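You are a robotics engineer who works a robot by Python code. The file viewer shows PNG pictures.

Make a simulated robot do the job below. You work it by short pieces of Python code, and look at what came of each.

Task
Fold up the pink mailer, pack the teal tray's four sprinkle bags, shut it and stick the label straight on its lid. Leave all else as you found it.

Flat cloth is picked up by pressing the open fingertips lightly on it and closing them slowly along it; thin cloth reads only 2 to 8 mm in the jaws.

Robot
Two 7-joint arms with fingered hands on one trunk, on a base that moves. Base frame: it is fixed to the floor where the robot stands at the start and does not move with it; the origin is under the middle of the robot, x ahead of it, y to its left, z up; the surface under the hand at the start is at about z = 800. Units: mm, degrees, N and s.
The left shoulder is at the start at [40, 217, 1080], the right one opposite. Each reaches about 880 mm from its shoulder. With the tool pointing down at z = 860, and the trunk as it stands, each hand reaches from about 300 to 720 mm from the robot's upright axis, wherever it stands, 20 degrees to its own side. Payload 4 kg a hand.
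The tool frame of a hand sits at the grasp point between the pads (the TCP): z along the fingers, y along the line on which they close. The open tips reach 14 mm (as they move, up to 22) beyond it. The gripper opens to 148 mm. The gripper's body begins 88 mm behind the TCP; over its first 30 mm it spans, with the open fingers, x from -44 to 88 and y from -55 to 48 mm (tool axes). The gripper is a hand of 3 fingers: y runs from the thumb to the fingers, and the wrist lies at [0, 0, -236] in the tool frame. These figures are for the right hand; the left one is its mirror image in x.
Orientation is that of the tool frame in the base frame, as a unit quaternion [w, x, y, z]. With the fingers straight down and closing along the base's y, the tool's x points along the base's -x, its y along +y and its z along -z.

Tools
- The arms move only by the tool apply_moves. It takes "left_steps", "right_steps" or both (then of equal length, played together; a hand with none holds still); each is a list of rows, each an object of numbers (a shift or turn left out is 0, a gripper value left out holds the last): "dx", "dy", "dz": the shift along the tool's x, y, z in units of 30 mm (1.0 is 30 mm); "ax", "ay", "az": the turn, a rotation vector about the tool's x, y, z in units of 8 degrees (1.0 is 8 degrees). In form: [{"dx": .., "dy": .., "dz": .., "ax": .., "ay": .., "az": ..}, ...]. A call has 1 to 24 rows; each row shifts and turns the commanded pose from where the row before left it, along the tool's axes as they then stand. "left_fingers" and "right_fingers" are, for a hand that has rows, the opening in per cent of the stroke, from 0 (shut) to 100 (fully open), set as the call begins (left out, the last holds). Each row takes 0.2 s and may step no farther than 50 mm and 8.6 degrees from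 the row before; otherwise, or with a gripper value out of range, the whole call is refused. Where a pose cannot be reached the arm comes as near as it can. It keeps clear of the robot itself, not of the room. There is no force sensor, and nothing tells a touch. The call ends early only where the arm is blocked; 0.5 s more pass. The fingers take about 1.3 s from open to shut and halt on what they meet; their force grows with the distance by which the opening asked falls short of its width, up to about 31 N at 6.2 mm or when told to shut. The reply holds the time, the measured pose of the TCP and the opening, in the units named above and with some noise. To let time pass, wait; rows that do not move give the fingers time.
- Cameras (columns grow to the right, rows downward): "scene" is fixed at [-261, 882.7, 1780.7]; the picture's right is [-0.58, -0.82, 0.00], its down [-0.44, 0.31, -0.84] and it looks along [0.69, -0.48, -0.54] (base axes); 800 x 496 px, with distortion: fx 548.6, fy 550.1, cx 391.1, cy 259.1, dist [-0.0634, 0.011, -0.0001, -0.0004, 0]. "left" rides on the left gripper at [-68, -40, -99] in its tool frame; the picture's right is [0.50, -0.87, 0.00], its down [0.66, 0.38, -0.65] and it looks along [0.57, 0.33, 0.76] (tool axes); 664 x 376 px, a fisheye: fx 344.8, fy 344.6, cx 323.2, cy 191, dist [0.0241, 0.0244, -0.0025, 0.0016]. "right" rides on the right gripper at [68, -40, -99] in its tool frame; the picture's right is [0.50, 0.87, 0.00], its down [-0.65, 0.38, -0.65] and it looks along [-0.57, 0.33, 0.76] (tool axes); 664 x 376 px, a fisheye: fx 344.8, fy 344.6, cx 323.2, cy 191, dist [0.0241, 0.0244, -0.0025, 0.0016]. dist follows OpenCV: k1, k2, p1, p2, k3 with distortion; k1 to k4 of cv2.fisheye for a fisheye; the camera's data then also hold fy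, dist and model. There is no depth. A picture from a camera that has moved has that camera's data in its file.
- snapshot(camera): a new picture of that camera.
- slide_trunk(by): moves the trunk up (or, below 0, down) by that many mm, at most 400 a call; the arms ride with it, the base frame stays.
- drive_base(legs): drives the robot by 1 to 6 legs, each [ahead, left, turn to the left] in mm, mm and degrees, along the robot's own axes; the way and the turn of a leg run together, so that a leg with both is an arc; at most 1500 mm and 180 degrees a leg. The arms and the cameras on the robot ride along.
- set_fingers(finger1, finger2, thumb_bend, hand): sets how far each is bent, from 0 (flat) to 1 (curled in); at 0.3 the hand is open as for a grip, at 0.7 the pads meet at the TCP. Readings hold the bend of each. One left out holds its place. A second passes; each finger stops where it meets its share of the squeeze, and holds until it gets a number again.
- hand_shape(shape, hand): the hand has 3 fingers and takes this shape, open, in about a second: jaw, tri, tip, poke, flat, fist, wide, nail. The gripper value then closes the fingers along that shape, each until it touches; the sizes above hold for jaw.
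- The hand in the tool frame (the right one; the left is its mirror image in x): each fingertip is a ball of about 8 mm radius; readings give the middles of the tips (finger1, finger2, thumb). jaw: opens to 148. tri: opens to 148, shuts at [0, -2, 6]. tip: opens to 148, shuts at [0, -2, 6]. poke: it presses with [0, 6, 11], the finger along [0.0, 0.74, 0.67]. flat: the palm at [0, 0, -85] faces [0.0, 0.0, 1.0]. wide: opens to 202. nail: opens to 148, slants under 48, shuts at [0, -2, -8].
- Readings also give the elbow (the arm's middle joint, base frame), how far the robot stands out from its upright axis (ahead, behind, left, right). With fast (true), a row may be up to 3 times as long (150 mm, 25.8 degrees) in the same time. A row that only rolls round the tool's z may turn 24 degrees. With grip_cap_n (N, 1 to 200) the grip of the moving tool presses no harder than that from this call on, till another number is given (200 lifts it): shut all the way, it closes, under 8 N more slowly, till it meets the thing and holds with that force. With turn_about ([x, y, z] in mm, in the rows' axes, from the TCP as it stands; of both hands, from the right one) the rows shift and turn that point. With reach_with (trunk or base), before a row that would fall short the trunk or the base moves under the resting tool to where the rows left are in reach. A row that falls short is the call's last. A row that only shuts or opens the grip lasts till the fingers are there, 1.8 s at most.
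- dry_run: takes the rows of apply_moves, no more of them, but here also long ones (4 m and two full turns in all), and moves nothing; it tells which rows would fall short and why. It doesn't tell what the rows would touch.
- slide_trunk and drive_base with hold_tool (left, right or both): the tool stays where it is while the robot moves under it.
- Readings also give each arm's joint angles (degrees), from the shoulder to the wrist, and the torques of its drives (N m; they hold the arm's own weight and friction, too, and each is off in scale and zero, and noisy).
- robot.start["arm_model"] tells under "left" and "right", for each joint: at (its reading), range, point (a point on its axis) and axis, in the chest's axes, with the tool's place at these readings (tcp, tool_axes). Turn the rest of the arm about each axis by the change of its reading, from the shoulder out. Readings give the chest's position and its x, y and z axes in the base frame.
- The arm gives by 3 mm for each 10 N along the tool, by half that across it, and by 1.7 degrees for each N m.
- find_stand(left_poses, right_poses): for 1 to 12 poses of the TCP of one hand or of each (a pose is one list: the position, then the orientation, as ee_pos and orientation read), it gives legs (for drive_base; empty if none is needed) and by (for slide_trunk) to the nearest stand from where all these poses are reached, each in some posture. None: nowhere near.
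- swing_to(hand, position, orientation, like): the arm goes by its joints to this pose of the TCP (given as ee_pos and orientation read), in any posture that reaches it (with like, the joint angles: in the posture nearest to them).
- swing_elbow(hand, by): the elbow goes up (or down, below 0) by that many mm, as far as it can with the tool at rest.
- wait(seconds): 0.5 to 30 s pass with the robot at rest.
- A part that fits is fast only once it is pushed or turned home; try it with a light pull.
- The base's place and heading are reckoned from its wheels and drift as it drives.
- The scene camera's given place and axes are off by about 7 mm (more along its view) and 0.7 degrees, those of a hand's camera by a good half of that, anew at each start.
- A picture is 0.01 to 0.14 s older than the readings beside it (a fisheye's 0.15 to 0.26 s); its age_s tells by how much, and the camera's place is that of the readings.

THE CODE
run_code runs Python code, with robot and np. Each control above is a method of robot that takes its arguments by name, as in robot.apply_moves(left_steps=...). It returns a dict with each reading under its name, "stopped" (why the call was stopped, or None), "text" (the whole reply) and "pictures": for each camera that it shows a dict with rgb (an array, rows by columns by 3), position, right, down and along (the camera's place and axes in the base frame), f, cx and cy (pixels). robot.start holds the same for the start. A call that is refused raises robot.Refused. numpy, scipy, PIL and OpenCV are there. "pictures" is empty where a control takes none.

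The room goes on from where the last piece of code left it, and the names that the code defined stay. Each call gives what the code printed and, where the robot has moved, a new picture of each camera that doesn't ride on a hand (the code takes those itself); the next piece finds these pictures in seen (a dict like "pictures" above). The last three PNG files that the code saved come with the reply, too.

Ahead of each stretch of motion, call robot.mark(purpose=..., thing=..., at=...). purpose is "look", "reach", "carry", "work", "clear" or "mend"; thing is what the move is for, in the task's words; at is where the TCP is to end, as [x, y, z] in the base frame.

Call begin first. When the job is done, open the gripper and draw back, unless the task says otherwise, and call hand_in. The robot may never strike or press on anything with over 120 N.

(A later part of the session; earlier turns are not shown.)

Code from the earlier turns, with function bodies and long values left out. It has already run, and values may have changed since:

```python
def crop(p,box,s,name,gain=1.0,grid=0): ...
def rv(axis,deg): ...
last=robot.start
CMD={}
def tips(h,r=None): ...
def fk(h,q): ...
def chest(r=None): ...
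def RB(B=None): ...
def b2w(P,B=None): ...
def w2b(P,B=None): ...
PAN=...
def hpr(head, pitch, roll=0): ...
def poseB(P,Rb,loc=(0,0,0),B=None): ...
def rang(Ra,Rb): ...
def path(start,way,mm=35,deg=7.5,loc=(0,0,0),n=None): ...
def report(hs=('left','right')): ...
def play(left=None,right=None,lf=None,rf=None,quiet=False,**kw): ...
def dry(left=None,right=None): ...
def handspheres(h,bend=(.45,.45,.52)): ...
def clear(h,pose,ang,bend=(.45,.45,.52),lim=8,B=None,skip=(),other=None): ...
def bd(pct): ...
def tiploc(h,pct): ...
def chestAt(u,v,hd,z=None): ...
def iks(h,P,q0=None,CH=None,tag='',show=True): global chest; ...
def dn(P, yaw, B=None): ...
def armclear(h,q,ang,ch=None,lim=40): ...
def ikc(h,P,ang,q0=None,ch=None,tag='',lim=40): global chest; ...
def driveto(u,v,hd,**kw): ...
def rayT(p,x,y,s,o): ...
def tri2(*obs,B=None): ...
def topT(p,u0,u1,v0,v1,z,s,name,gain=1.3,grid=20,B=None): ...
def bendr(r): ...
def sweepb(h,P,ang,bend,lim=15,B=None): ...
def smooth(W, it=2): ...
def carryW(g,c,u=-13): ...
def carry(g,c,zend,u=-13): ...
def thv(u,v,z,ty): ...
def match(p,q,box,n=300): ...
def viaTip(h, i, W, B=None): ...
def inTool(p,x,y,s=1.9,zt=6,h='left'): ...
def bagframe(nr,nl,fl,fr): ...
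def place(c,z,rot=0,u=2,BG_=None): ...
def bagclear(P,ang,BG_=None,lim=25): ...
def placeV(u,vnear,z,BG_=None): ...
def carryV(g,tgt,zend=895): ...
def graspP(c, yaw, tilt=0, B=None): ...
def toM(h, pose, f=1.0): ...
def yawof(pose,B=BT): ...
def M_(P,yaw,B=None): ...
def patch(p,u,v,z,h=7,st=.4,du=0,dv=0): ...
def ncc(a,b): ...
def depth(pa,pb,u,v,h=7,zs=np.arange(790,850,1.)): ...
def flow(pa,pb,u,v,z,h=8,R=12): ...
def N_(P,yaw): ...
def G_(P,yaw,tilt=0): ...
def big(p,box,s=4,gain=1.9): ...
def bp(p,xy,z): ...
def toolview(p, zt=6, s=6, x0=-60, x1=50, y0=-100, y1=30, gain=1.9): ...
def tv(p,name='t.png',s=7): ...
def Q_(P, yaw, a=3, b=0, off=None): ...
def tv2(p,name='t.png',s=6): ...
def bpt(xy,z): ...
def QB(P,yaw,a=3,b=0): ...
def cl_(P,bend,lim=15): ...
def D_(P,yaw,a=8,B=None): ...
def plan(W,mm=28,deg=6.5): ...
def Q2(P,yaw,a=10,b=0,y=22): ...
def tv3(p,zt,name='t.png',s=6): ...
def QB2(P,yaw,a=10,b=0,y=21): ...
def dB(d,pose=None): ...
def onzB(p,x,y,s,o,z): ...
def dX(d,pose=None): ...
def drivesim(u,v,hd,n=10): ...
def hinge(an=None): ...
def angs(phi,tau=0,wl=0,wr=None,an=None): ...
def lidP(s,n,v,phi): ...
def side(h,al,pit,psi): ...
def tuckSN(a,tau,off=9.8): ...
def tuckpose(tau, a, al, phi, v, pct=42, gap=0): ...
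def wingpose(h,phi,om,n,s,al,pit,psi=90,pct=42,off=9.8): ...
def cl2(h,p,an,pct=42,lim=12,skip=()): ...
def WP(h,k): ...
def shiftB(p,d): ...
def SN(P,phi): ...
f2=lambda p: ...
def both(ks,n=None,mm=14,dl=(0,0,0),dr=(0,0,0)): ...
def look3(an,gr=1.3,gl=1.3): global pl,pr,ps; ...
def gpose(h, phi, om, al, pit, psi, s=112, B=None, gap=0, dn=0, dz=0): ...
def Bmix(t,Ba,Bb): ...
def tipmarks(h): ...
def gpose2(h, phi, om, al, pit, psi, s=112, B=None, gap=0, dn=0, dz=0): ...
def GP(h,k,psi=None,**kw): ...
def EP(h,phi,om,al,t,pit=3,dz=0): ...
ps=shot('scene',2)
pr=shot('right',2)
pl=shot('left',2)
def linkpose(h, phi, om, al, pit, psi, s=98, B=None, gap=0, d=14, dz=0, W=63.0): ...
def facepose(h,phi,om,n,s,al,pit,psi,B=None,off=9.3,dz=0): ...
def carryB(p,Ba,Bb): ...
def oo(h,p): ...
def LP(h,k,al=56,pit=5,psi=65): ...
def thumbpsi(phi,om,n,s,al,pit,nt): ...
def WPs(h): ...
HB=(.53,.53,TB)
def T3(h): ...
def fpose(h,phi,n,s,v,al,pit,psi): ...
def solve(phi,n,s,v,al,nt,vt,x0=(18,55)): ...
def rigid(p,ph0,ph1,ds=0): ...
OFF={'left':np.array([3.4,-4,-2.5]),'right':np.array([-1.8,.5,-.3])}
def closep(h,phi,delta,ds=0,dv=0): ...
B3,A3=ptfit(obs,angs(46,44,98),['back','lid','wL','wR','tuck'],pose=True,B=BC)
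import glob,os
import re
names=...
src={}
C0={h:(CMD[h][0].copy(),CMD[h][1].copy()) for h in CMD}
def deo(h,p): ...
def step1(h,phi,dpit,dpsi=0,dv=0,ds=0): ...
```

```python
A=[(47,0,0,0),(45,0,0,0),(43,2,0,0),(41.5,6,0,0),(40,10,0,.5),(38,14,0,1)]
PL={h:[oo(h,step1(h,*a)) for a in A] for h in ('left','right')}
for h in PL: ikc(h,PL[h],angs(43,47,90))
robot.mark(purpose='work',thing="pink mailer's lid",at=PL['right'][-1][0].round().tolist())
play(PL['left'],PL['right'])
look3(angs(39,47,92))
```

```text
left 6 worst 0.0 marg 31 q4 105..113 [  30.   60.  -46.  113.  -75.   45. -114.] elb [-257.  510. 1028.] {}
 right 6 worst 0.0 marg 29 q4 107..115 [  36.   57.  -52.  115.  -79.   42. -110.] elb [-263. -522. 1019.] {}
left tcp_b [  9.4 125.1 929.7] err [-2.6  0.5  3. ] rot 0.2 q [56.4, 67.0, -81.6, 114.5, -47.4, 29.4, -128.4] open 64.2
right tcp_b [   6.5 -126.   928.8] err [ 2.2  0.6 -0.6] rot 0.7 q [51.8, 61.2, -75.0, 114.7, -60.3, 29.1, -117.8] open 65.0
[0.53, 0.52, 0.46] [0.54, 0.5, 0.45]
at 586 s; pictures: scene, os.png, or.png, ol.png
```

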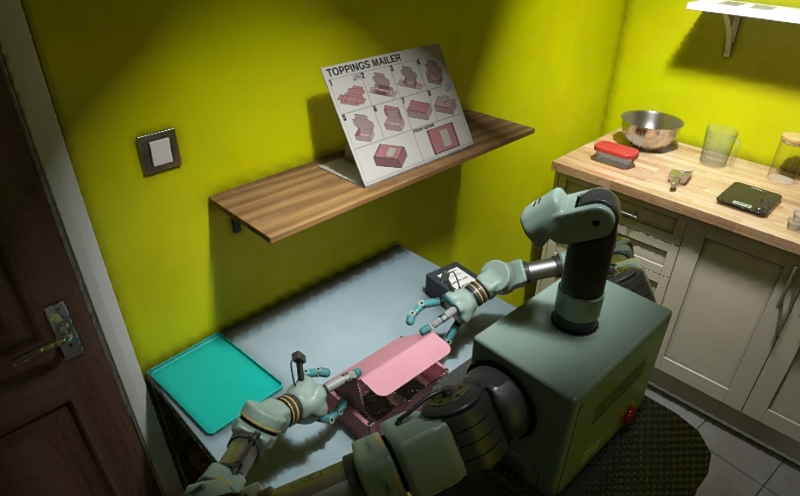

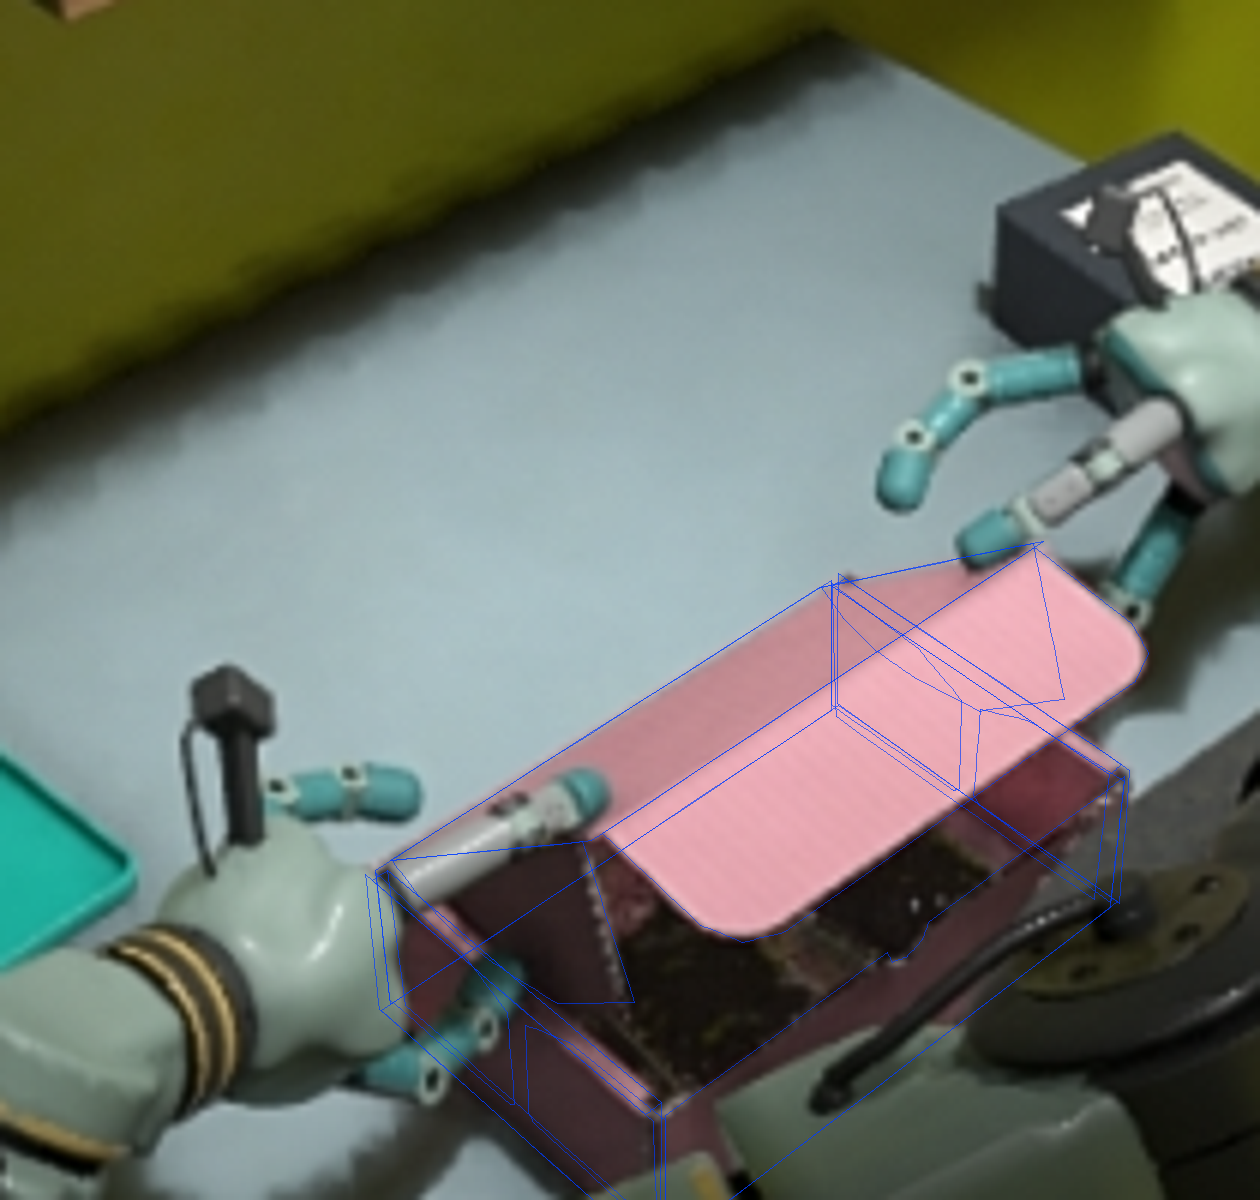

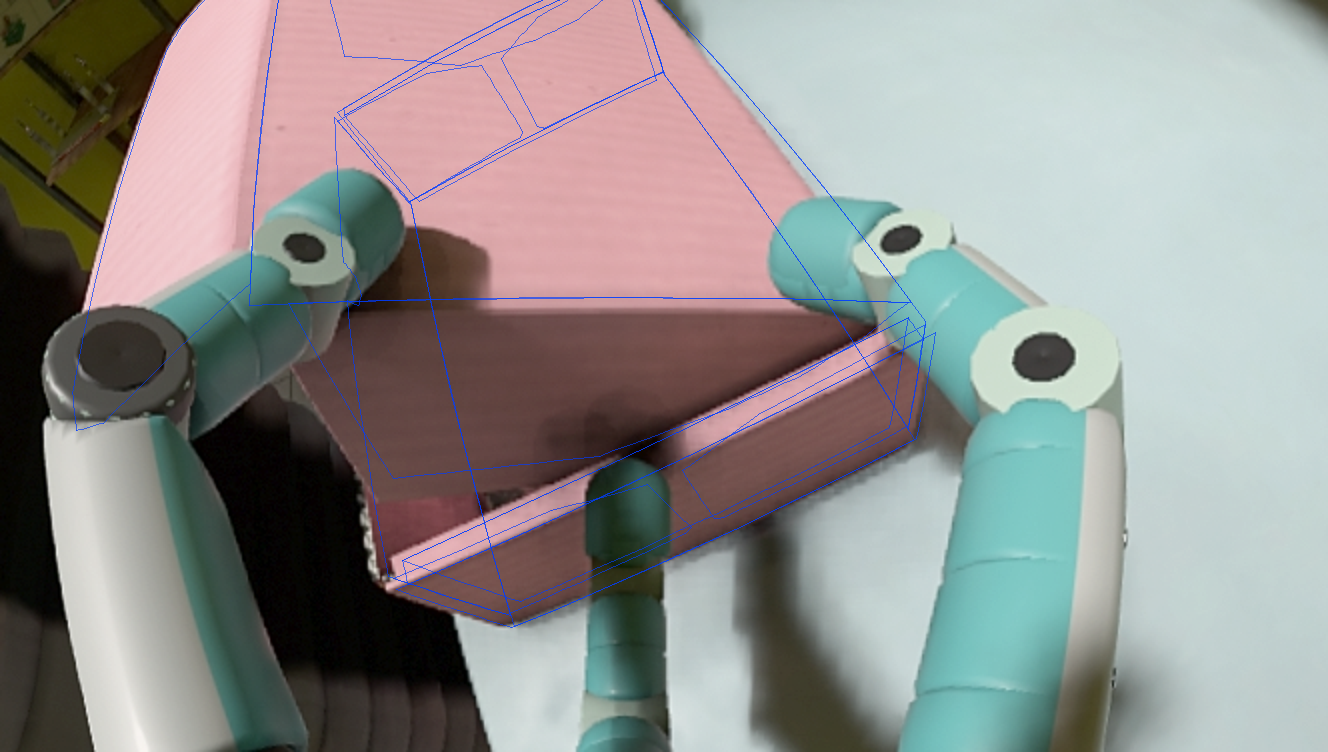

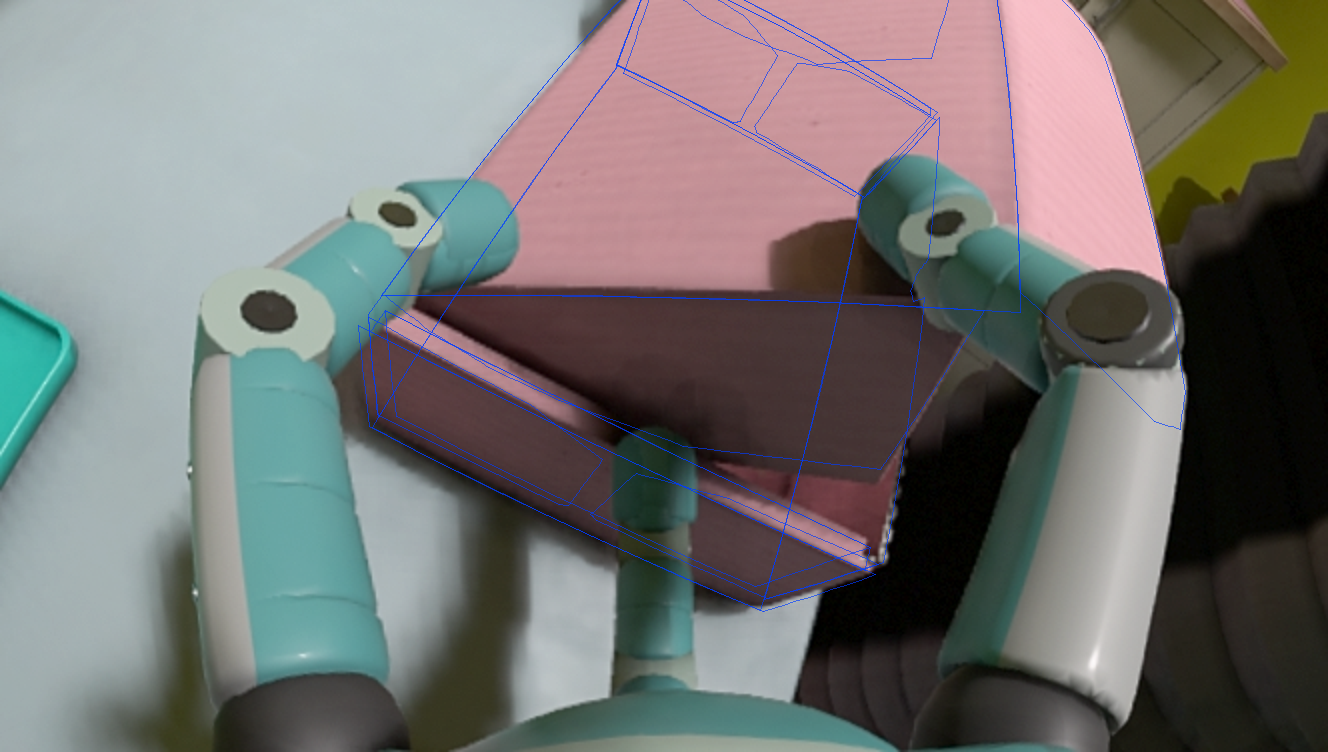

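```python
from scipy.optimize import brentq
def tgrip(phi,tau,a,v=-50,pit=45,al=0,pct=55,g1=0,g2=0,dpsi=0):
    T=tiploc('right',pct);P2=lidP(*tuckSN(a,tau,9.3+g2),v,phi)
    def e(psi):
        R=side('right',al,pit,psi);return SN(P2+R@(T[0]-T[1]),phi)[1]+9.3+g1
    psi=brentq(e,40,150);R=side('right',al,pit,psi);P1=P2+R@(T[0]-T[1])
    return poseB(P1,side('right',al,pit,psi+dpsi),T[0]),psi,SN(P1,phi),P2
for pit in (35,45):
  for phi,tau,a in [(32,47,44),(32,60,44),(32,75,44),(32,90,44),(31,105,44),(26,106,43),(21,106,42)]:
    p,psi,s1,P2=tgrip(phi,tau,a,pit=pit)
    print(pit,phi,tau,'psi %.0f'%psi,s1.round(),P2.round(),clear('right',p,angs(phi,tau,90),bd(55),lim=8))
ikc('right',[tgrip(*a)[0] for a in [(32,47,44),(32,60,44),(32,75,44),(32,90,44),(31,105,44),(26,106,43),(21,106,42)]],angs(32,70,90))
def brace(u,z,v,al,pit,psi,pct=55):
    T=tiploc('left',pct);return poseB([u,v,z],side('left',al,pit,psi),(T[0]+T[1])/2)
def brace2(u,z,v,tilt,pct=55):
    T=tiploc('left',pct);return poseB([u,v,z],hpr(0,90-tilt,0),(T[0]+T[1])/2)
for tilt in (-10,0,10,20):
    p=brace2(91,860,-20,tilt);print(tilt,w2b(p[0]+tiploc('left',55)@p[1].T).round().tolist(),clear('left',p,angs(32,47,90),bd(55),lim=10,other=tgrip(32,47,44)[0]+(bd(55),)))
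```

```text
35 32 47 psi 81 [116.  -9. -57.] [-97. -50. 954.] {'f12~lid': 2, 'f1T~lid': 0, 'f22~tuck': 2, 'f2T~tuck': 0}
35 32 60 psi 88 [113.  -9. -52.] [-95. -50. 944.] {'f12~lid': 2, 'f1T~lid': 0, 'f22~tuck': 2, 'f2T~tuck': 0}
35 32 75 psi 95 [108.  -9. -46.] [-90. -50. 933.] {'f12~lid': 2, 'f1T~lid': 0, 'f22~tuck': 2, 'f2T~tuck': 0}
35 32 90 psi 99 [100.  -9. -42.] [-83. -50. 924.] {'f12~lid': 2, 'f1T~lid': 0, 'f22~tuck': 2, 'f2T~tuck': 0}
35 31 105 psi 101 [ 90.  -9. -41.] [-74. -50. 914.] {'f12~lid': 2, 'f1T~lid': 0, 'f20~lid': 8, 'f21~tuck': 8, 'f22~tuck': 1, 'f2T~tuck': 0}
35 26 106 psi 107 [ 89.  -9. -36.] [-76. -50. 901.] {'f12~lid': 3, 'f1T~lid': 0, 'f20~lid': 4, 'f20~tuck': 5, 'f21~tuck': 6, 'f22~tuck': 1, 'f2T~tuck': 0}
35 21 106 psi 112 [ 90.  -9. -32.] [-78. -50. 888.] {'f22~front': 5, 'f2T~front': 6, 'f12~lid': 3, 'f1T~lid': 0, 'f20~lid': 1, 'f20~tuck': 2, 'f21~tuck': 4, 'f22~tuck': 0, 'f2T~tuck': 0, 'f20~wR': 7}
45 32 47 psi 80 [117.  -9. -60.] [-97. -50. 954.] {'f12~lid': 3, 'f1T~lid': 0, 'f22~tuck': 3, 'f2T~tuck': 0}
45 32 60 psi 88 [113.  -9. -52.] [-95. -50. 944.] {'f12~lid': 3, 'f1T~lid': 0, 'f22~tuck': 3, 'f2T~tuck': 0}
45 32 75 psi 96 [108.  -9. -44.] [-90. -50. 933.] {'f12~lid': 3, 'f1T~lid': 0, 'f22~tuck': 3, 'f2T~tuck': 0}
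45 32 90 psi 101 [101.  -9. -39.] [-83. -50. 924.] {'f12~lid': 3, 'f1T~lid': 0, 'f22~tuck': 2, 'f2T~tuck': 0}
45 31 105 psi 104 [ 90.  -9. -36.] [-74. -50. 914.] {'f12~lid': 3, 'f1T~lid': 0, 'f22~tuck': 1, 'f2T~tuck': 0}
45 26 106 psi 110 [ 91.  -9. -29.] [-76. -50. 901.] {'f12~lid': 4, 'f1T~lid': 0, 'f20~lid': 8, 'f20~tuck': 8, 'f21~tuck': 6, 'f22~tuck': 1, 'f2T~tuck': 0}
45 21 106 psi 117 [ 93.  -9. -23.] [-78. -50. 888.] {'f22~front': 6, 'f2T~front': 6, 'f12~lid': 4, 'f1T~lid': 0, 'f20~lid': 3, 'f20~tuck': 3, 'f21~tuck': 4, 'f22~tuck': 0, 'f2T~tuck': 0}
 right 7 worst 0.0 marg 17 q4 123..127 [  74.   43.  -91.  124. -109.   50.  -55.] elb [-127. -460. 1111.] {}
-10 [[91.0, -62.0, 860.0], [91.0, 22.0, 860.0], [19.0, -20.0, 873.0]] {'f12~back': 2, 'f1T~back': 1, 'f22~back': 2, 'f2T~back': 1, 'f12~lid': 4, 'f1T~lid': 8, 'f22~lid': 4, 'f2T~lid': 8, 'th1~lid': -11, 'th2~lid': 6}
0 [[91.0, -62.0, 860.0], [91.0, 22.0, 860.0], [18.0, -20.0, 860.0]] {'f12~back': 1, 'f1T~back': 1, 'f22~back': 1, 'f2T~back': 1, 'f12~lid': 2, 'f1T~lid': 8, 'f22~lid': 2, 'f2T~lid': 8, 'th0~lid': -3, 'th1~lid': -4, 'cam~HAND': -2}
10 [[91.0, -62.0, 860.0], [91.0, 22.0, 860.0], [19.0, -20.0, 847.0]] {'f11~back': 9, 'f12~back': 0, 'f1T~back': 1, 'f21~back': 9, 'f22~back': 0, 'f2T~back': 1, 'f11~lid': 9, 'f12~lid': 0, 'f1T~lid': 8, 'f21~lid': 9, 'f22~lid': 0, 'f2T~lid': 8, 'th0~lid': -4, 'wrist~HAND': 9, 'cam~HAND': -19}
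20 [[91.0, -62.0, 860.0], [91.0, 22.0, 860.0], [22.0, -20.0, 835.0]] {'f11~back': 6, 'f12~back': -3, 'f1T~back': 1, 'f21~back': 6, 'f22~back': -3, 'f2T~back': 1, 'f11~lid': 5, 'f12~lid': -3, 'f1T~lid': 8, 'f21~lid': 5, 'f22~lid': -3, 'f2T~lid': 8, 'th0~lid': -7, 'palm~lid': -2, 'cam~lid': -10, 'cam~wR': 1, 'neck~HAND': -14, 'wrist~HAND': -19, 'cam~HAND': -12}
at 586 s; pictures: none, as the robot has not moved
```

```python
def brace(u,z,v,beta,tilt=0,pct=50):
    # two fingers' backs against the back wall, thumb behind; beta leans the wrist to the left, tilt leans it to the robot
    T=tiploc('left',pct);R=rv([0,1,0],-tilt)@side('left',0,90-beta,0)
    return poseB([u,v,z],R,(T[0]+T[1])/2)
oth=tgrip(32,47,44)[0]+(bd(55),)
oth2=tgrip(21,106,42)[0]+(bd(55),)
for beta in (10,20,30):
  for tilt in (-10,0):
    p=brace(91,853,-25,beta,tilt);print(beta,tilt,w2b(p[0]+tiploc('left',50)@p[1].T).round().tolist(),w2b(p[0]-236*p[1][:,2]).round(),clear('left',p,angs(32,47,90),bd(50),lim=8,other=oth))
    s=step1('left',32,25,0,3)
    ikc('left',path(s,[p]),angs(32,47,90))
    print(rang(s[1],p[1]))
```

```text
10 -10 [[90.0, 13.0, 846.0], [92.0, -63.0, 860.0], [157.0, -25.0, 841.0]] [ 155.   17. 1084.] {'f11~back': -3, 'f12~back': -3, 'f1T~back': 0, 'f22~back': 0, 'f2T~back': 3, 'f11~lid': -3, 'f12~lid': 0, 'f22~lid': 0}
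 left 19 worst 0.0 marg 19 q4 63..125 [  83.    9.  -99.   63. -104.   90.   27.] elb [ -22.  225. 1143.] {}
137.66759861438504
10 0 [[91.0, 13.0, 846.0], [91.0, -63.0, 860.0], [159.0, -25.0, 853.0]] [ 114.   17. 1091.] {'f11~back': -7, 'f12~back': -6, 'f1T~back': 2, 'f21~back': 7, 'f22~back': -4, 'f2T~back': 1, 'f11~lid': -7, 'f12~lid': -1, 'f21~lid': 6, 'f22~lid': -4}
 left 18 worst 0.0 marg 18 q4 77..126 [  85.   13. -101.   77. -110.   80.   42.] elb [ -23.  252. 1156.] {}
131.54256532222806
20 -10 [[89.0, 12.0, 840.0], [93.0, -62.0, 866.0], [157.0, -25.0, 841.0]] [ 153.   58. 1073.] {'f11~back': -5, 'f12~back': -5, 'f1T~back': -1, 'f22~back': 1, 'f2T~back': 4, 'f11~lid': -5, 'f12~lid': 7, 'f22~lid': 1, 'f2T~lid': 6}
 left 19 worst 0.0 marg 21 q4 67..123 [  80.   15.  -94.   67. -100.   83.   27.] elb [ -29.  263. 1125.] {}
137.73990380798682
20 0 [[91.0, 12.0, 840.0], [91.0, -62.0, 866.0], [159.0, -25.0, 853.0]] [ 114.   58. 1080.] {'f11~back': -9, 'f12~back': -5, 'f1T~back': 2, 'f22~back': -2, 'f2T~back': 1, 'f11~lid': -9, 'f12~lid': 7, 'f22~lid': -2, 'f2T~lid': 3}
 left 18 worst 0.0 marg 21 q4 81..123 [  81.   19.  -96.   81. -107.   73.   41.] elb [ -32.  290. 1134.] {}
130.94391993152658
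30 -10 [[88.0, 9.0, 834.0], [94.0, -59.0, 872.0], [157.0, -25.0, 841.0]] [ 150.   96. 1055.] {'f10~back': 7, 'f11~back': -7, 'f12~back': -6, 'f1T~back': -2, 'f22~back': 4, 'f2T~back': 5, 'f10~lid': 7, 'f11~lid': -6, 'f22~lid': 4, 'f2T~lid': 5}
 left 19 worst 0.0 marg 23 q4 70..121 [ 75.  20. -89.  70. -95.  76.  25.] elb [ -41.  295. 1102.] {}
138.1489640666195
30 0 [[91.0, 9.0, 834.0], [91.0, -59.0, 872.0], [159.0, -25.0, 853.0]] [ 114.   96. 1063.] {'f10~back': 3, 'f11~back': -10, 'f12~back': -5, 'f1T~back': 2, 'f22~back': 0, 'f2T~back': 1, 'f10~lid': 3, 'f11~lid': -9, 'f22~lid': 0, 'f2T~lid': 1}
 left 18 worst 0.0 marg 23 q4 82..121 [  76.   24.  -91.   82. -103.   66.   36.] elb [ -47.  320. 1108.] {}
130.74244220921807
at 586 s; pictures: none, as the robot has not moved
```

```python
def brace1(u,z,v,al,pit,psi,pct=42):
    return poseB([u,v,z],side('left',al,pit,psi),tiploc('left',pct)[1])
def vis(q,p,h='left'):
    c,Rc=chest();x,Rx,pts,axs=fk(h,np.array(q,float));Pw=c+pts@Rc.T
    S=[(Pw[1]+(Pw[3]-Pw[1])*t,62) for t in (0,.2,.4,.6,.8)]+[(Pw[3],72)]+[(Pw[3]+(Pw[5]-Pw[3])*t,45) for t in (.25,.5,.75)]+[(Pw[5],55)]
    N,C,r=handspheres(h,bd(42));S+=list(zip(p[0]+C@p[1].T,r))
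    cam=np.array(ps['position']);o=[]
    for v in range(-100,101,25):
        X=b2w([-78,v,880]);d=(cam-X)/np.linalg.norm(cam-X)
        o.append(int(min(np.linalg.norm(np.cross(a-X,d))-rr for a,rr in S)))
    return o
s=step1('left',32,25,0,3)
for al,pit,psi in [(-15,50,90),(-15,45,100),(-5,45,100),(-5,40,100),(-20,40,110),(-10,35,105)]:
    p=brace1(91,862,-30,al,pit,psi);print((al,pit,psi),w2b(p[0]+tiploc('left',42)@p[1].T).round().tolist(),w2b(p[0]-236*p[1][:,2]).round(),clear('left',p,angs(32,47,90),bd(42),lim=8,other=oth))
    q=ikc('left',path(s,[p]),angs(32,47,90));print(vis(q,p),rang(s[1],p[1]))
p=brace(97,853,-25,20,0);q=ikc('left',path(s,[p]),angs(32,47,90));print(vis(q,p))
print(vis(last['left_joint angles'],CMD['left']))
```

```text
(-15, 50, 90) [[156.0, -48.0, 862.0], [91.0, -30.0, 862.0], [112.0, -82.0, 900.0]] [ 160.   97. 1060.] {'f21~back': -3, 'f22~back': -6, 'f2T~back': 1, 'f21~lid': -3, 'f22~lid': -6, 'f2T~lid': 6}
 left 7 worst 0.0 marg 28 q4 67..116 [ 76.  19. -89.  67. -84.  72. -87.] elb [ -38.  288. 1107.] {}
[6, -3, -13, -21, -25, -29, -42, -49, -41] 41.749635802795936
(-15, 45, 100) [[153.0, -55.0, 870.0], [91.0, -30.0, 862.0], [102.0, -79.0, 907.0]] [ 160.  110. 1051.] {'f21~back': -4, 'f22~back': -4, 'f2T~back': 1, 'f21~lid': -4, 'f22~lid': -4, 'f2T~lid': 6}
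 left 7 worst 0.0 marg 29 q4 67..115 [  74.   21.  -87.   67.  -80.   71. -100.] elb [ -43.  297. 1096.] {}
[9, 0, -10, -18, -23, -26, -40, -52, -47] 34.38667270504094
(-5, 45, 100) [[157.0, -44.0, 870.0], [91.0, -30.0, 862.0], [110.0, -77.0, 907.0]] [ 134.  120. 1051.] {'f21~back': -8, 'f22~back': -7, 'f2T~back': 1, 'f21~lid': -8, 'f22~lid': -7, 'f2T~lid': 6}
 left 7 worst 0.0 marg 28 q4 76..116 [ 73.  25. -87.  76. -83.  60. -83.] elb [ -51.  324. 1095.] {}
[14, 3, -6, -14, -20, -22, -33, -47, -56] 34.46460805898621
(-5, 40, 100) [[157.0, -43.0, 871.0], [91.0, -30.0, 862.0], [110.0, -73.0, 911.0]] [ 136.  136. 1037.] {'f21~back': -9, 'f22~back': -7, 'f2T~back': 1, 'f21~lid': -9, 'f22~lid': -6, 'f2T~lid': 6}
 left 7 worst 0.0 marg 28 q4 75..116 [ 71.  26. -85.  75. -78.  59. -88.] elb [ -58.  332. 1082.] {}
[17, 6, -3, -11, -17, -19, -29, -44, -60] 33.65291996852453
(-20, 40, 110) [[146.0, -66.0, 880.0], [91.0, -30.0, 862.0], [87.0, -74.0, 913.0]] [ 171.  118. 1040.] {'f21~back': 0, 'f22~back': 0, 'f2T~back': 1, 'f21~lid': 0, 'f22~lid': 1, 'f2T~lid': 6}
 left 7 worst 0.0 marg 29 q4 62..115 [  72.   19.  -84.   62.  -78.   78. -122.] elb [ -44.  289. 1085.] {}
[10, 0, -9, -17, -21, -27, -42, -55, -47] 31.082522360149426
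(-10, 35, 105) [[154.0, -51.0, 876.0], [91.0, -30.0, 862.0], [102.0, -70.0, 916.0]] [ 150.  145. 1023.] {'f21~back': -6, 'f22~back': -5, 'f2T~back': 1, 'f21~lid': -6, 'f22~lid': -2, 'f2T~lid': 6}
 left 7 worst 0.0 marg 29 q4 70..115 [  68.   25.  -82.   70.  -73.   66. -107.] elb [ -60.  323. 1069.] {}
[17, 7, -2, -10, -16, -17, -30, -45, -58] 29.914308541791208
 left 18 worst 0.0 marg 21 q4 79..123 [  81.   19.  -96.   79. -107.   73.   39.] elb [ -32.  286. 1134.] {}
[2, -8, -18, -25, -29, -29, -38, -41, -33]
[24, 22, 23, 22, 15, 10, 7, 7, 9]
at 586 s; pictures: none, as the robot has not moved
```

```python
for vb in (0,30):
  oth=tgrip(32,47,44,v=vb-10)[0]+(bd(55),)
  for al,pit,psi in [(-20,40,110),(-15,35,115),(-12,40,120),(-8,35,125)]:
    p=brace1(91,862,vb,al,pit,psi);print(vb,(al,pit,psi),w2b(p[0]+tiploc('left',42)@p[1].T).round().tolist(),w2b(p[0]-236*p[1][:,2]).round(),clear('left',p,angs(32,47,90),HB,lim=8,other=oth))
    q=ikc('left',path(s,[p]),angs(32,47,90));print(vis(q,p),rang(s[1],p[1]))
```

```text
0 (-20, 40, 110) [[146.0, -36.0, 880.0], [91.0, -0.0, 862.0], [87.0, -44.0, 913.0]] [ 171.  148. 1040.] {'f21~back': 0, 'f22~back': -1, 'f2T~back': 1, 'f21~lid': 0, 'f22~lid': 1, 'f2T~lid': 6}
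 left 6 worst 0.0 marg 30 q4 64..114 [  72.   23.  -84.   64.  -77.   80. -124.] elb [ -50.  312. 1087.] {}
[13, 2, -7, -15, -20, -21, -36, -51, -54] 31.082522360149426
0 (-15, 35, 115) [[146.0, -32.0, 885.0], [91.0, -0.0, 862.0], [87.0, -39.0, 917.0]] [ 159.  168. 1027.] {'f21~back': -1, 'f22~back': -1, 'f2T~back': 1, 'f21~lid': -1, 'f22~lid': 1, 'f2T~lid': 6}
 left 6 worst 0.0 marg 30 q4 68..114 [  68.   26.  -80.   68.  -75.   75. -126.] elb [ -62.  332. 1071.] {}
[18, 8, -1, -9, -15, -17, -27, -43, -57] 26.717105324287516
0 (-12, 40, 120) [[144.0, -33.0, 888.0], [91.0, -0.0, 862.0], [82.0, -43.0, 914.0]] [ 144.  156. 1043.] {'f21~back': -2, 'f22~back': -2, 'f2T~back': 1, 'f21~lid': -2, 'f22~lid': 0, 'f2T~lid': 6}
 left 6 worst 0.0 marg 30 q4 74..114 [  71.   28.  -83.   74.  -78.   69. -119.] elb [ -61.  341. 1084.] {}
[18, 7, -2, -10, -16, -19, -27, -42, -57] 24.063654949924405
0 (-8, 35, 125) [[143.0, -30.0, 894.0], [91.0, -0.0, 862.0], [80.0, -37.0, 917.0]] [ 132.  174. 1030.] {'f21~back': -3, 'f22~back': -2, 'f2T~back': 1, 'f21~lid': -3, 'f22~lid': 1, 'f2T~lid': 6}
 left 6 worst 0.0 marg 30 q4 77..114 [  67.   30.  -79.   77.  -76.   64. -122.] elb [ -75.  358. 1067.] {}
[23, 12, 3, -5, -11, -15, -19, -33, -47] 19.83093546439452
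30 (-20, 40, 110) [[146.0, -6.0, 880.0], [91.0, 30.0, 862.0], [87.0, -14.0, 913.0]] [ 171.  178. 1040.] {'f21~back': 0, 'f22~back': -1, 'f2T~back': 1, 'f21~lid': 0, 'f22~lid': 1, 'f2T~lid': 6}
 left 5 worst 0.0 marg 32 q4 65..112 [  72.   26.  -84.   65.  -76.   81. -127.] elb [ -56.  332. 1091.] {}
[15, 5, -4, -13, -19, -21, -30, -45, -59] 31.082522360149426
30 (-15, 35, 115) [[146.0, -2.0, 885.0], [91.0, 30.0, 862.0], [87.0, -9.0, 917.0]] [ 159.  198. 1027.] {'f21~back': -1, 'f22~back': -1, 'f2T~back': 1, 'f21~lid': -1, 'f22~lid': 1, 'f2T~lid': 6}
 left 5 worst 0.0 marg 32 q4 68..112 [  68.   29.  -80.   68.  -74.   77. -129.] elb [ -69.  351. 1074.] {}
[21, 10, 1, -7, -13, -16, -22, -37, -51] 26.717105324287516
30 (-12, 40, 120) [[144.0, -3.0, 888.0], [91.0, 30.0, 862.0], [82.0, -13.0, 914.0]] [ 144.  186. 1043.] {'f21~back': -2, 'f22~back': -2, 'f2T~back': 1, 'f21~lid': -2, 'f22~lid': 0, 'f2T~lid': 6}
 left 5 worst 0.0 marg 31 q4 75..113 [  71.   31.  -83.   75.  -77.   70. -123.] elb [ -69.  361. 1087.] {}
[20, 10, 0, -8, -15, -18, -21, -36, -51] 24.063654949924405
30 (-8, 35, 125) [[143.0, 0.0, 894.0], [91.0, 30.0, 862.0], [80.0, -7.0, 917.0]] [ 132.  204. 1030.] {'f21~back': -3, 'f22~back': -2, 'f2T~back': 1, 'f21~lid': -3, 'f22~lid': 1, 'f2T~lid': 6}
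 left 5 worst 0.0 marg 31 q4 77..113 [  67.   34.  -79.   77.  -74.   66. -126.] elb [ -83.  377. 1070.] {}
[24, 15, 5, -3, -9, -13, -13, -27, -41] 19.83093546439452
at 586 s; pictures: none, as the robot has not moved
```

```python
A=[(36,18,0,1.5),(34,22,0,2.5),(32,25,0,3)]
PL={h:[oo(h,step1(h,*a)) for a in A] for h in ('left','right')}
s0=step1('right',32,25,0,3)
T55=tiploc('right',55)
W1=shiftB(step1('right',32,25,8,3),[5,-8,20])
W2=poseB([-68,-140,958],side('right',5,42,92),T55[1])
W3=tgrip(32,47,44,v=-45,g1=20,g2=20)[0]
W4=tgrip(32,47,44,v=-5,g1=9,g2=9)[0]
PRg=path(s0,smooth([s0,W1,W2,W3,W4],1)[1:],mm=26,deg=7)
for p in PRg: print(w2b(p[0]+T55@p[1].T).round().tolist(),clear('right',p,angs(32,47,90),bd(55),lim=12,other=step1('left',32,25,0,3)+(HB,)))
q=ikc('right',PL['right']+PRg+[tgrip(*a,v=-5)[0] for a in [(32,47,44),(32,60,44),(32,75,44),(32,90,44),(31,105,44),(26,106,43),(21,106,42)]],angs(32,70,90))
dry(right=(PL['right']+PRg+[tgrip(*a,v=-5)[0] for a in [(32,47,44),(32,60,44),(32,75,44),(32,90,44),(31,105,44),(26,106,43),(21,106,42)]])[-24:]);
```

```text
[[50.0, -139.0, 948.0], [-15.0, -153.0, 897.0], [-25.0, -106.0, 966.0]] {}
[[47.0, -141.0, 951.0], [-24.0, -152.0, 907.0], [-25.0, -105.0, 976.0]] {}
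[[42.0, -143.0, 953.0], [-33.0, -151.0, 916.0], [-25.0, -103.0, 985.0]] {}
[[37.0, -143.0, 955.0], [-42.0, -149.0, 926.0], [-25.0, -100.0, 993.0]] {}
[[31.0, -144.0, 956.0], [-51.0, -146.0, 936.0], [-25.0, -98.0, 1000.0]] {}
[[22.0, -139.0, 958.0], [-61.0, -137.0, 947.0], [-26.0, -90.0, 1007.0]] {}
[[10.0, -124.0, 962.0], [-74.0, -120.0, 959.0], [-31.0, -73.0, 1014.0]] {'f22~tuck': 11, 'f2T~tuck': 6}
[[1.0, -103.0, 964.0], [-83.0, -99.0, 964.0], [-38.0, -51.0, 1017.0]] {'f22~tuck': 10, 'f2T~tuck': 7}
[[-6.0, -80.0, 966.0], [-91.0, -76.0, 968.0], [-45.0, -28.0, 1020.0]] {}
[[-13.0, -57.0, 966.0], [-97.0, -53.0, 970.0], [-50.0, -4.0, 1020.0]] {}
[[-17.0, -34.0, 963.0], [-101.0, -29.0, 969.0], [-52.0, 20.0, 1017.0]] {}
[[-15.0, -12.0, 955.0], [-99.0, -5.0, 962.0], [-48.0, 43.0, 1010.0]] {'f12~lid': 12, 'f1T~lid': 9, 'f22~tuck': 12, 'f2T~tuck': 9}
 right 22 worst 0.0 marg 16 q4 116..128 [  75.   35.  -92.  123. -115.   50.  -46.] elb [-100. -422. 1106.] {}
every row is in reach
right fingertips at the last pose, as now bent (base frame): [[485.0, 378.0, 915.0], [427.0, 345.0, 890.0], [418.0, 402.0, 950.0]]
at 586 s; pictures: scene
```

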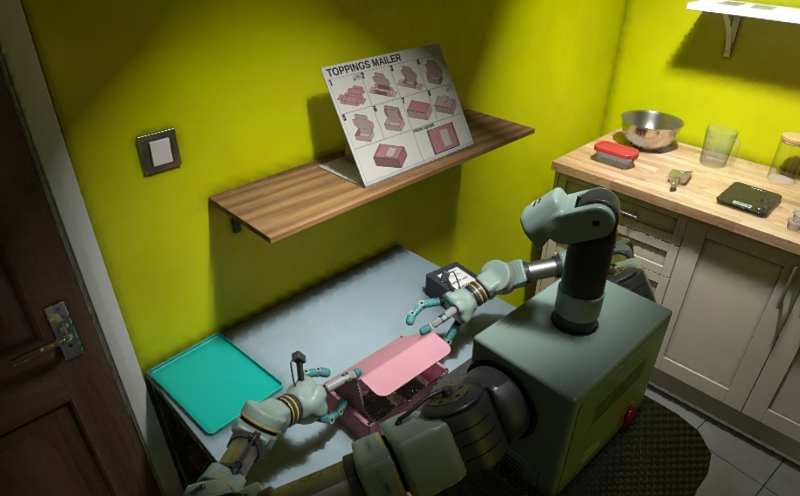

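```python
W2=poseB([-64,-142,966],side('right',5,42,90),T55[1])
W3=tgrip(32,47,44,v=-50,g1=24,g2=24)[0]
PRg=path(s0,smooth([s0,W1,W2,W3,W4],1)[1:],mm=30,deg=7.5)
robot.mark(purpose='work',thing="pink mailer's lid",at=PL['right'][-1][0].round().tolist())
ok=play(PL['left'],PL['right'])
if ok:
    robot.mark(purpose='reach',thing="pink mailer's tuck flap",at=PRg[-1][0].round().tolist())
    play(None,PRg,rf=55)
look3(angs(32,47,90))
print(w2b(tips('left')).round(1),w2b(tips('right')).round(1))
```

```text
left tcp_b [  3.2 129.  927.4] err [-4.   1.8  2.9] rot 0.4 q [70.7, 67.9, -95.1, 120.1, -69.2, 25.8, -109.4] open 64.2
right tcp_b [   1.9 -129.8  926.1] err [ 2.6 -0.9 -1.1] rot 0.4 q [65.8, 62.4, -88.9, 120.0, -81.1, 26.4, -100.5] open 66.4
right tcp_b [-50.5   3.8 979.2] err [ 3.5 -0.3 -0.6] rot 0.5 q [88.3, 38.7, -96.0, 127.0, -104.8, 47.2, -9.3] open 81.4
[0.53, 0.52, 0.49] [0.48, 0.48, 0.48]
[[ 43.2 127.6 935.6]
 [ -5.9 141.5 888.4]
 [-25.2  99.9 950.9]] [[ -12.2  -13.4  954.4]
 [ -95.6   -4.5  962.1]
 [ -44.6   43.  1009. ]]
at 592 s; pictures: scene, os.png, or.png, ol.png
```

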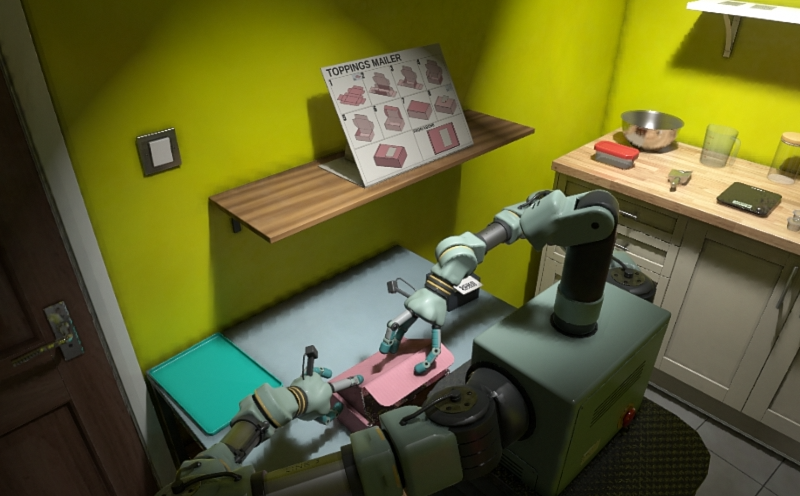

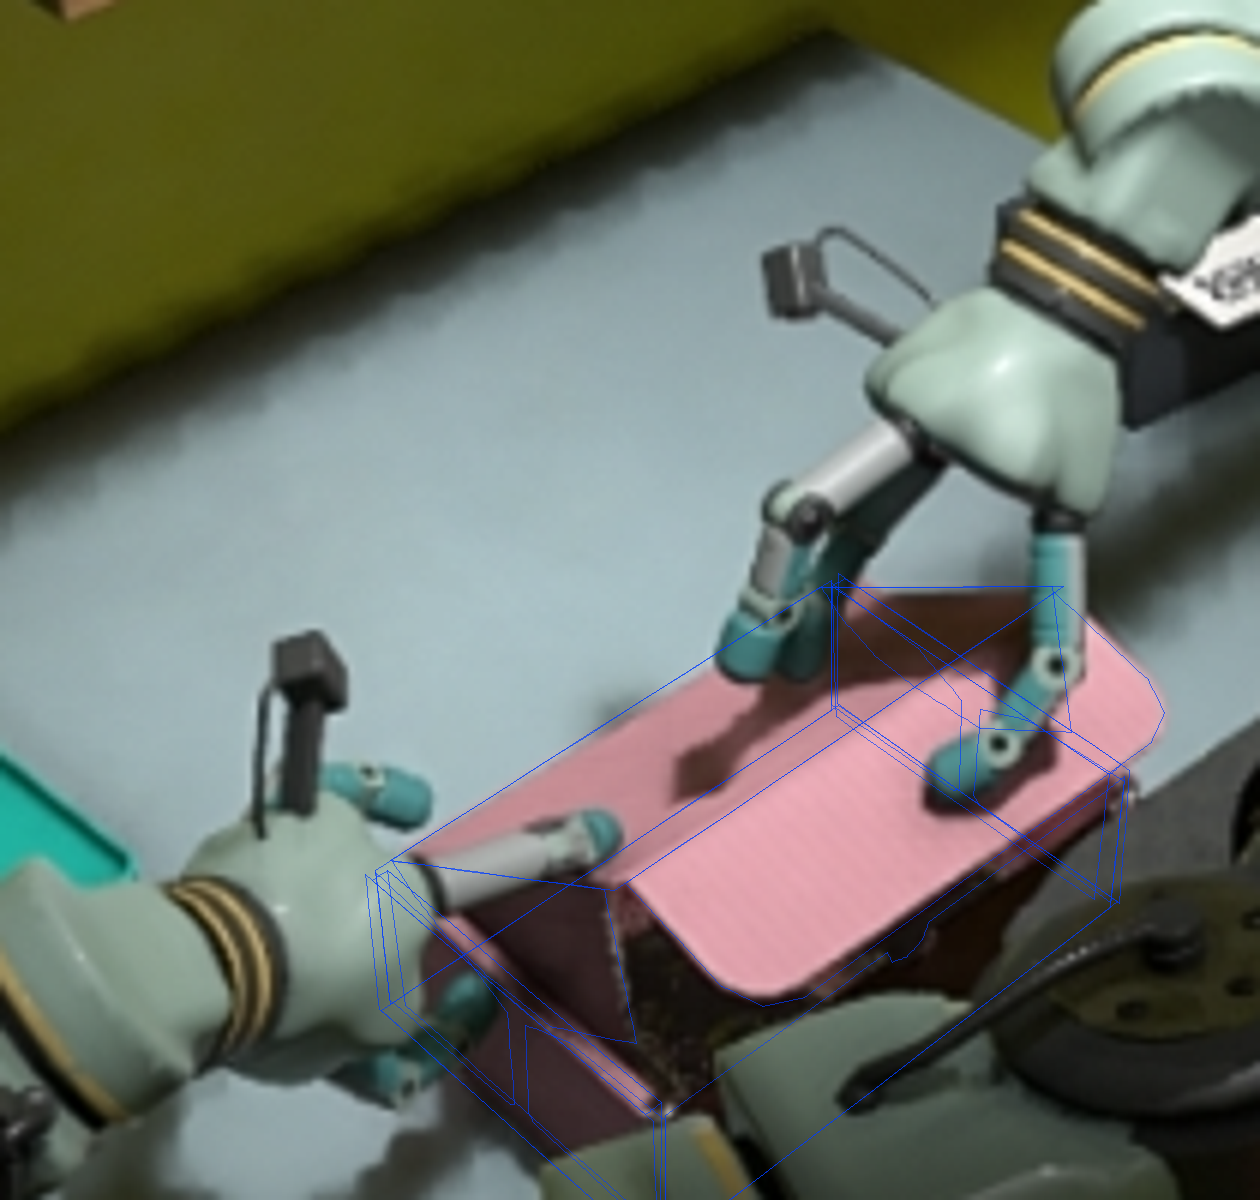

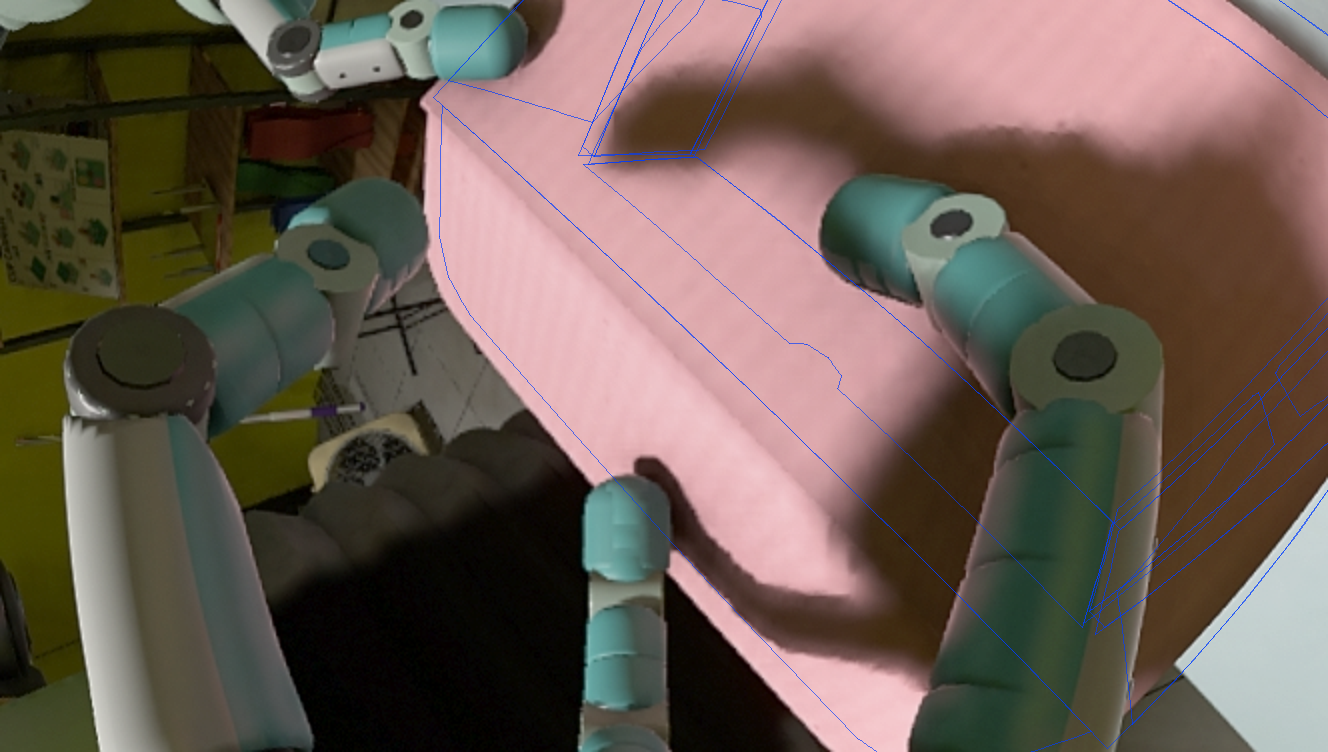

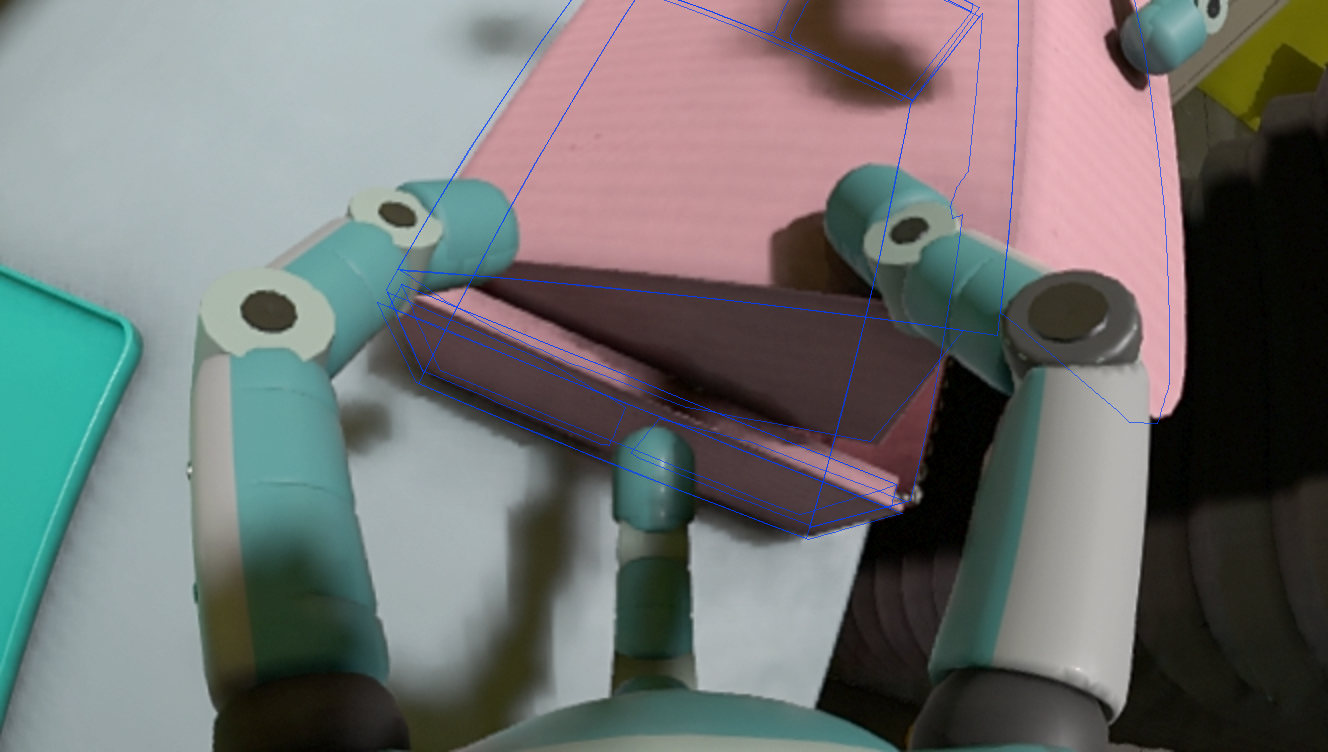

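```python
crop(pl,(370,190,500,290),8,'c1.png',gain=1.6,grid=True)
crop(ps,(390,320,470,400),12,'c2.png',gain=1.5,grid=True)
crop(pr,(170,0,330,130),7,'c3.png',gain=1.2,grid=True)
```

```text
at 592 s; pictures: c1.png, c2.png, c3.png
```

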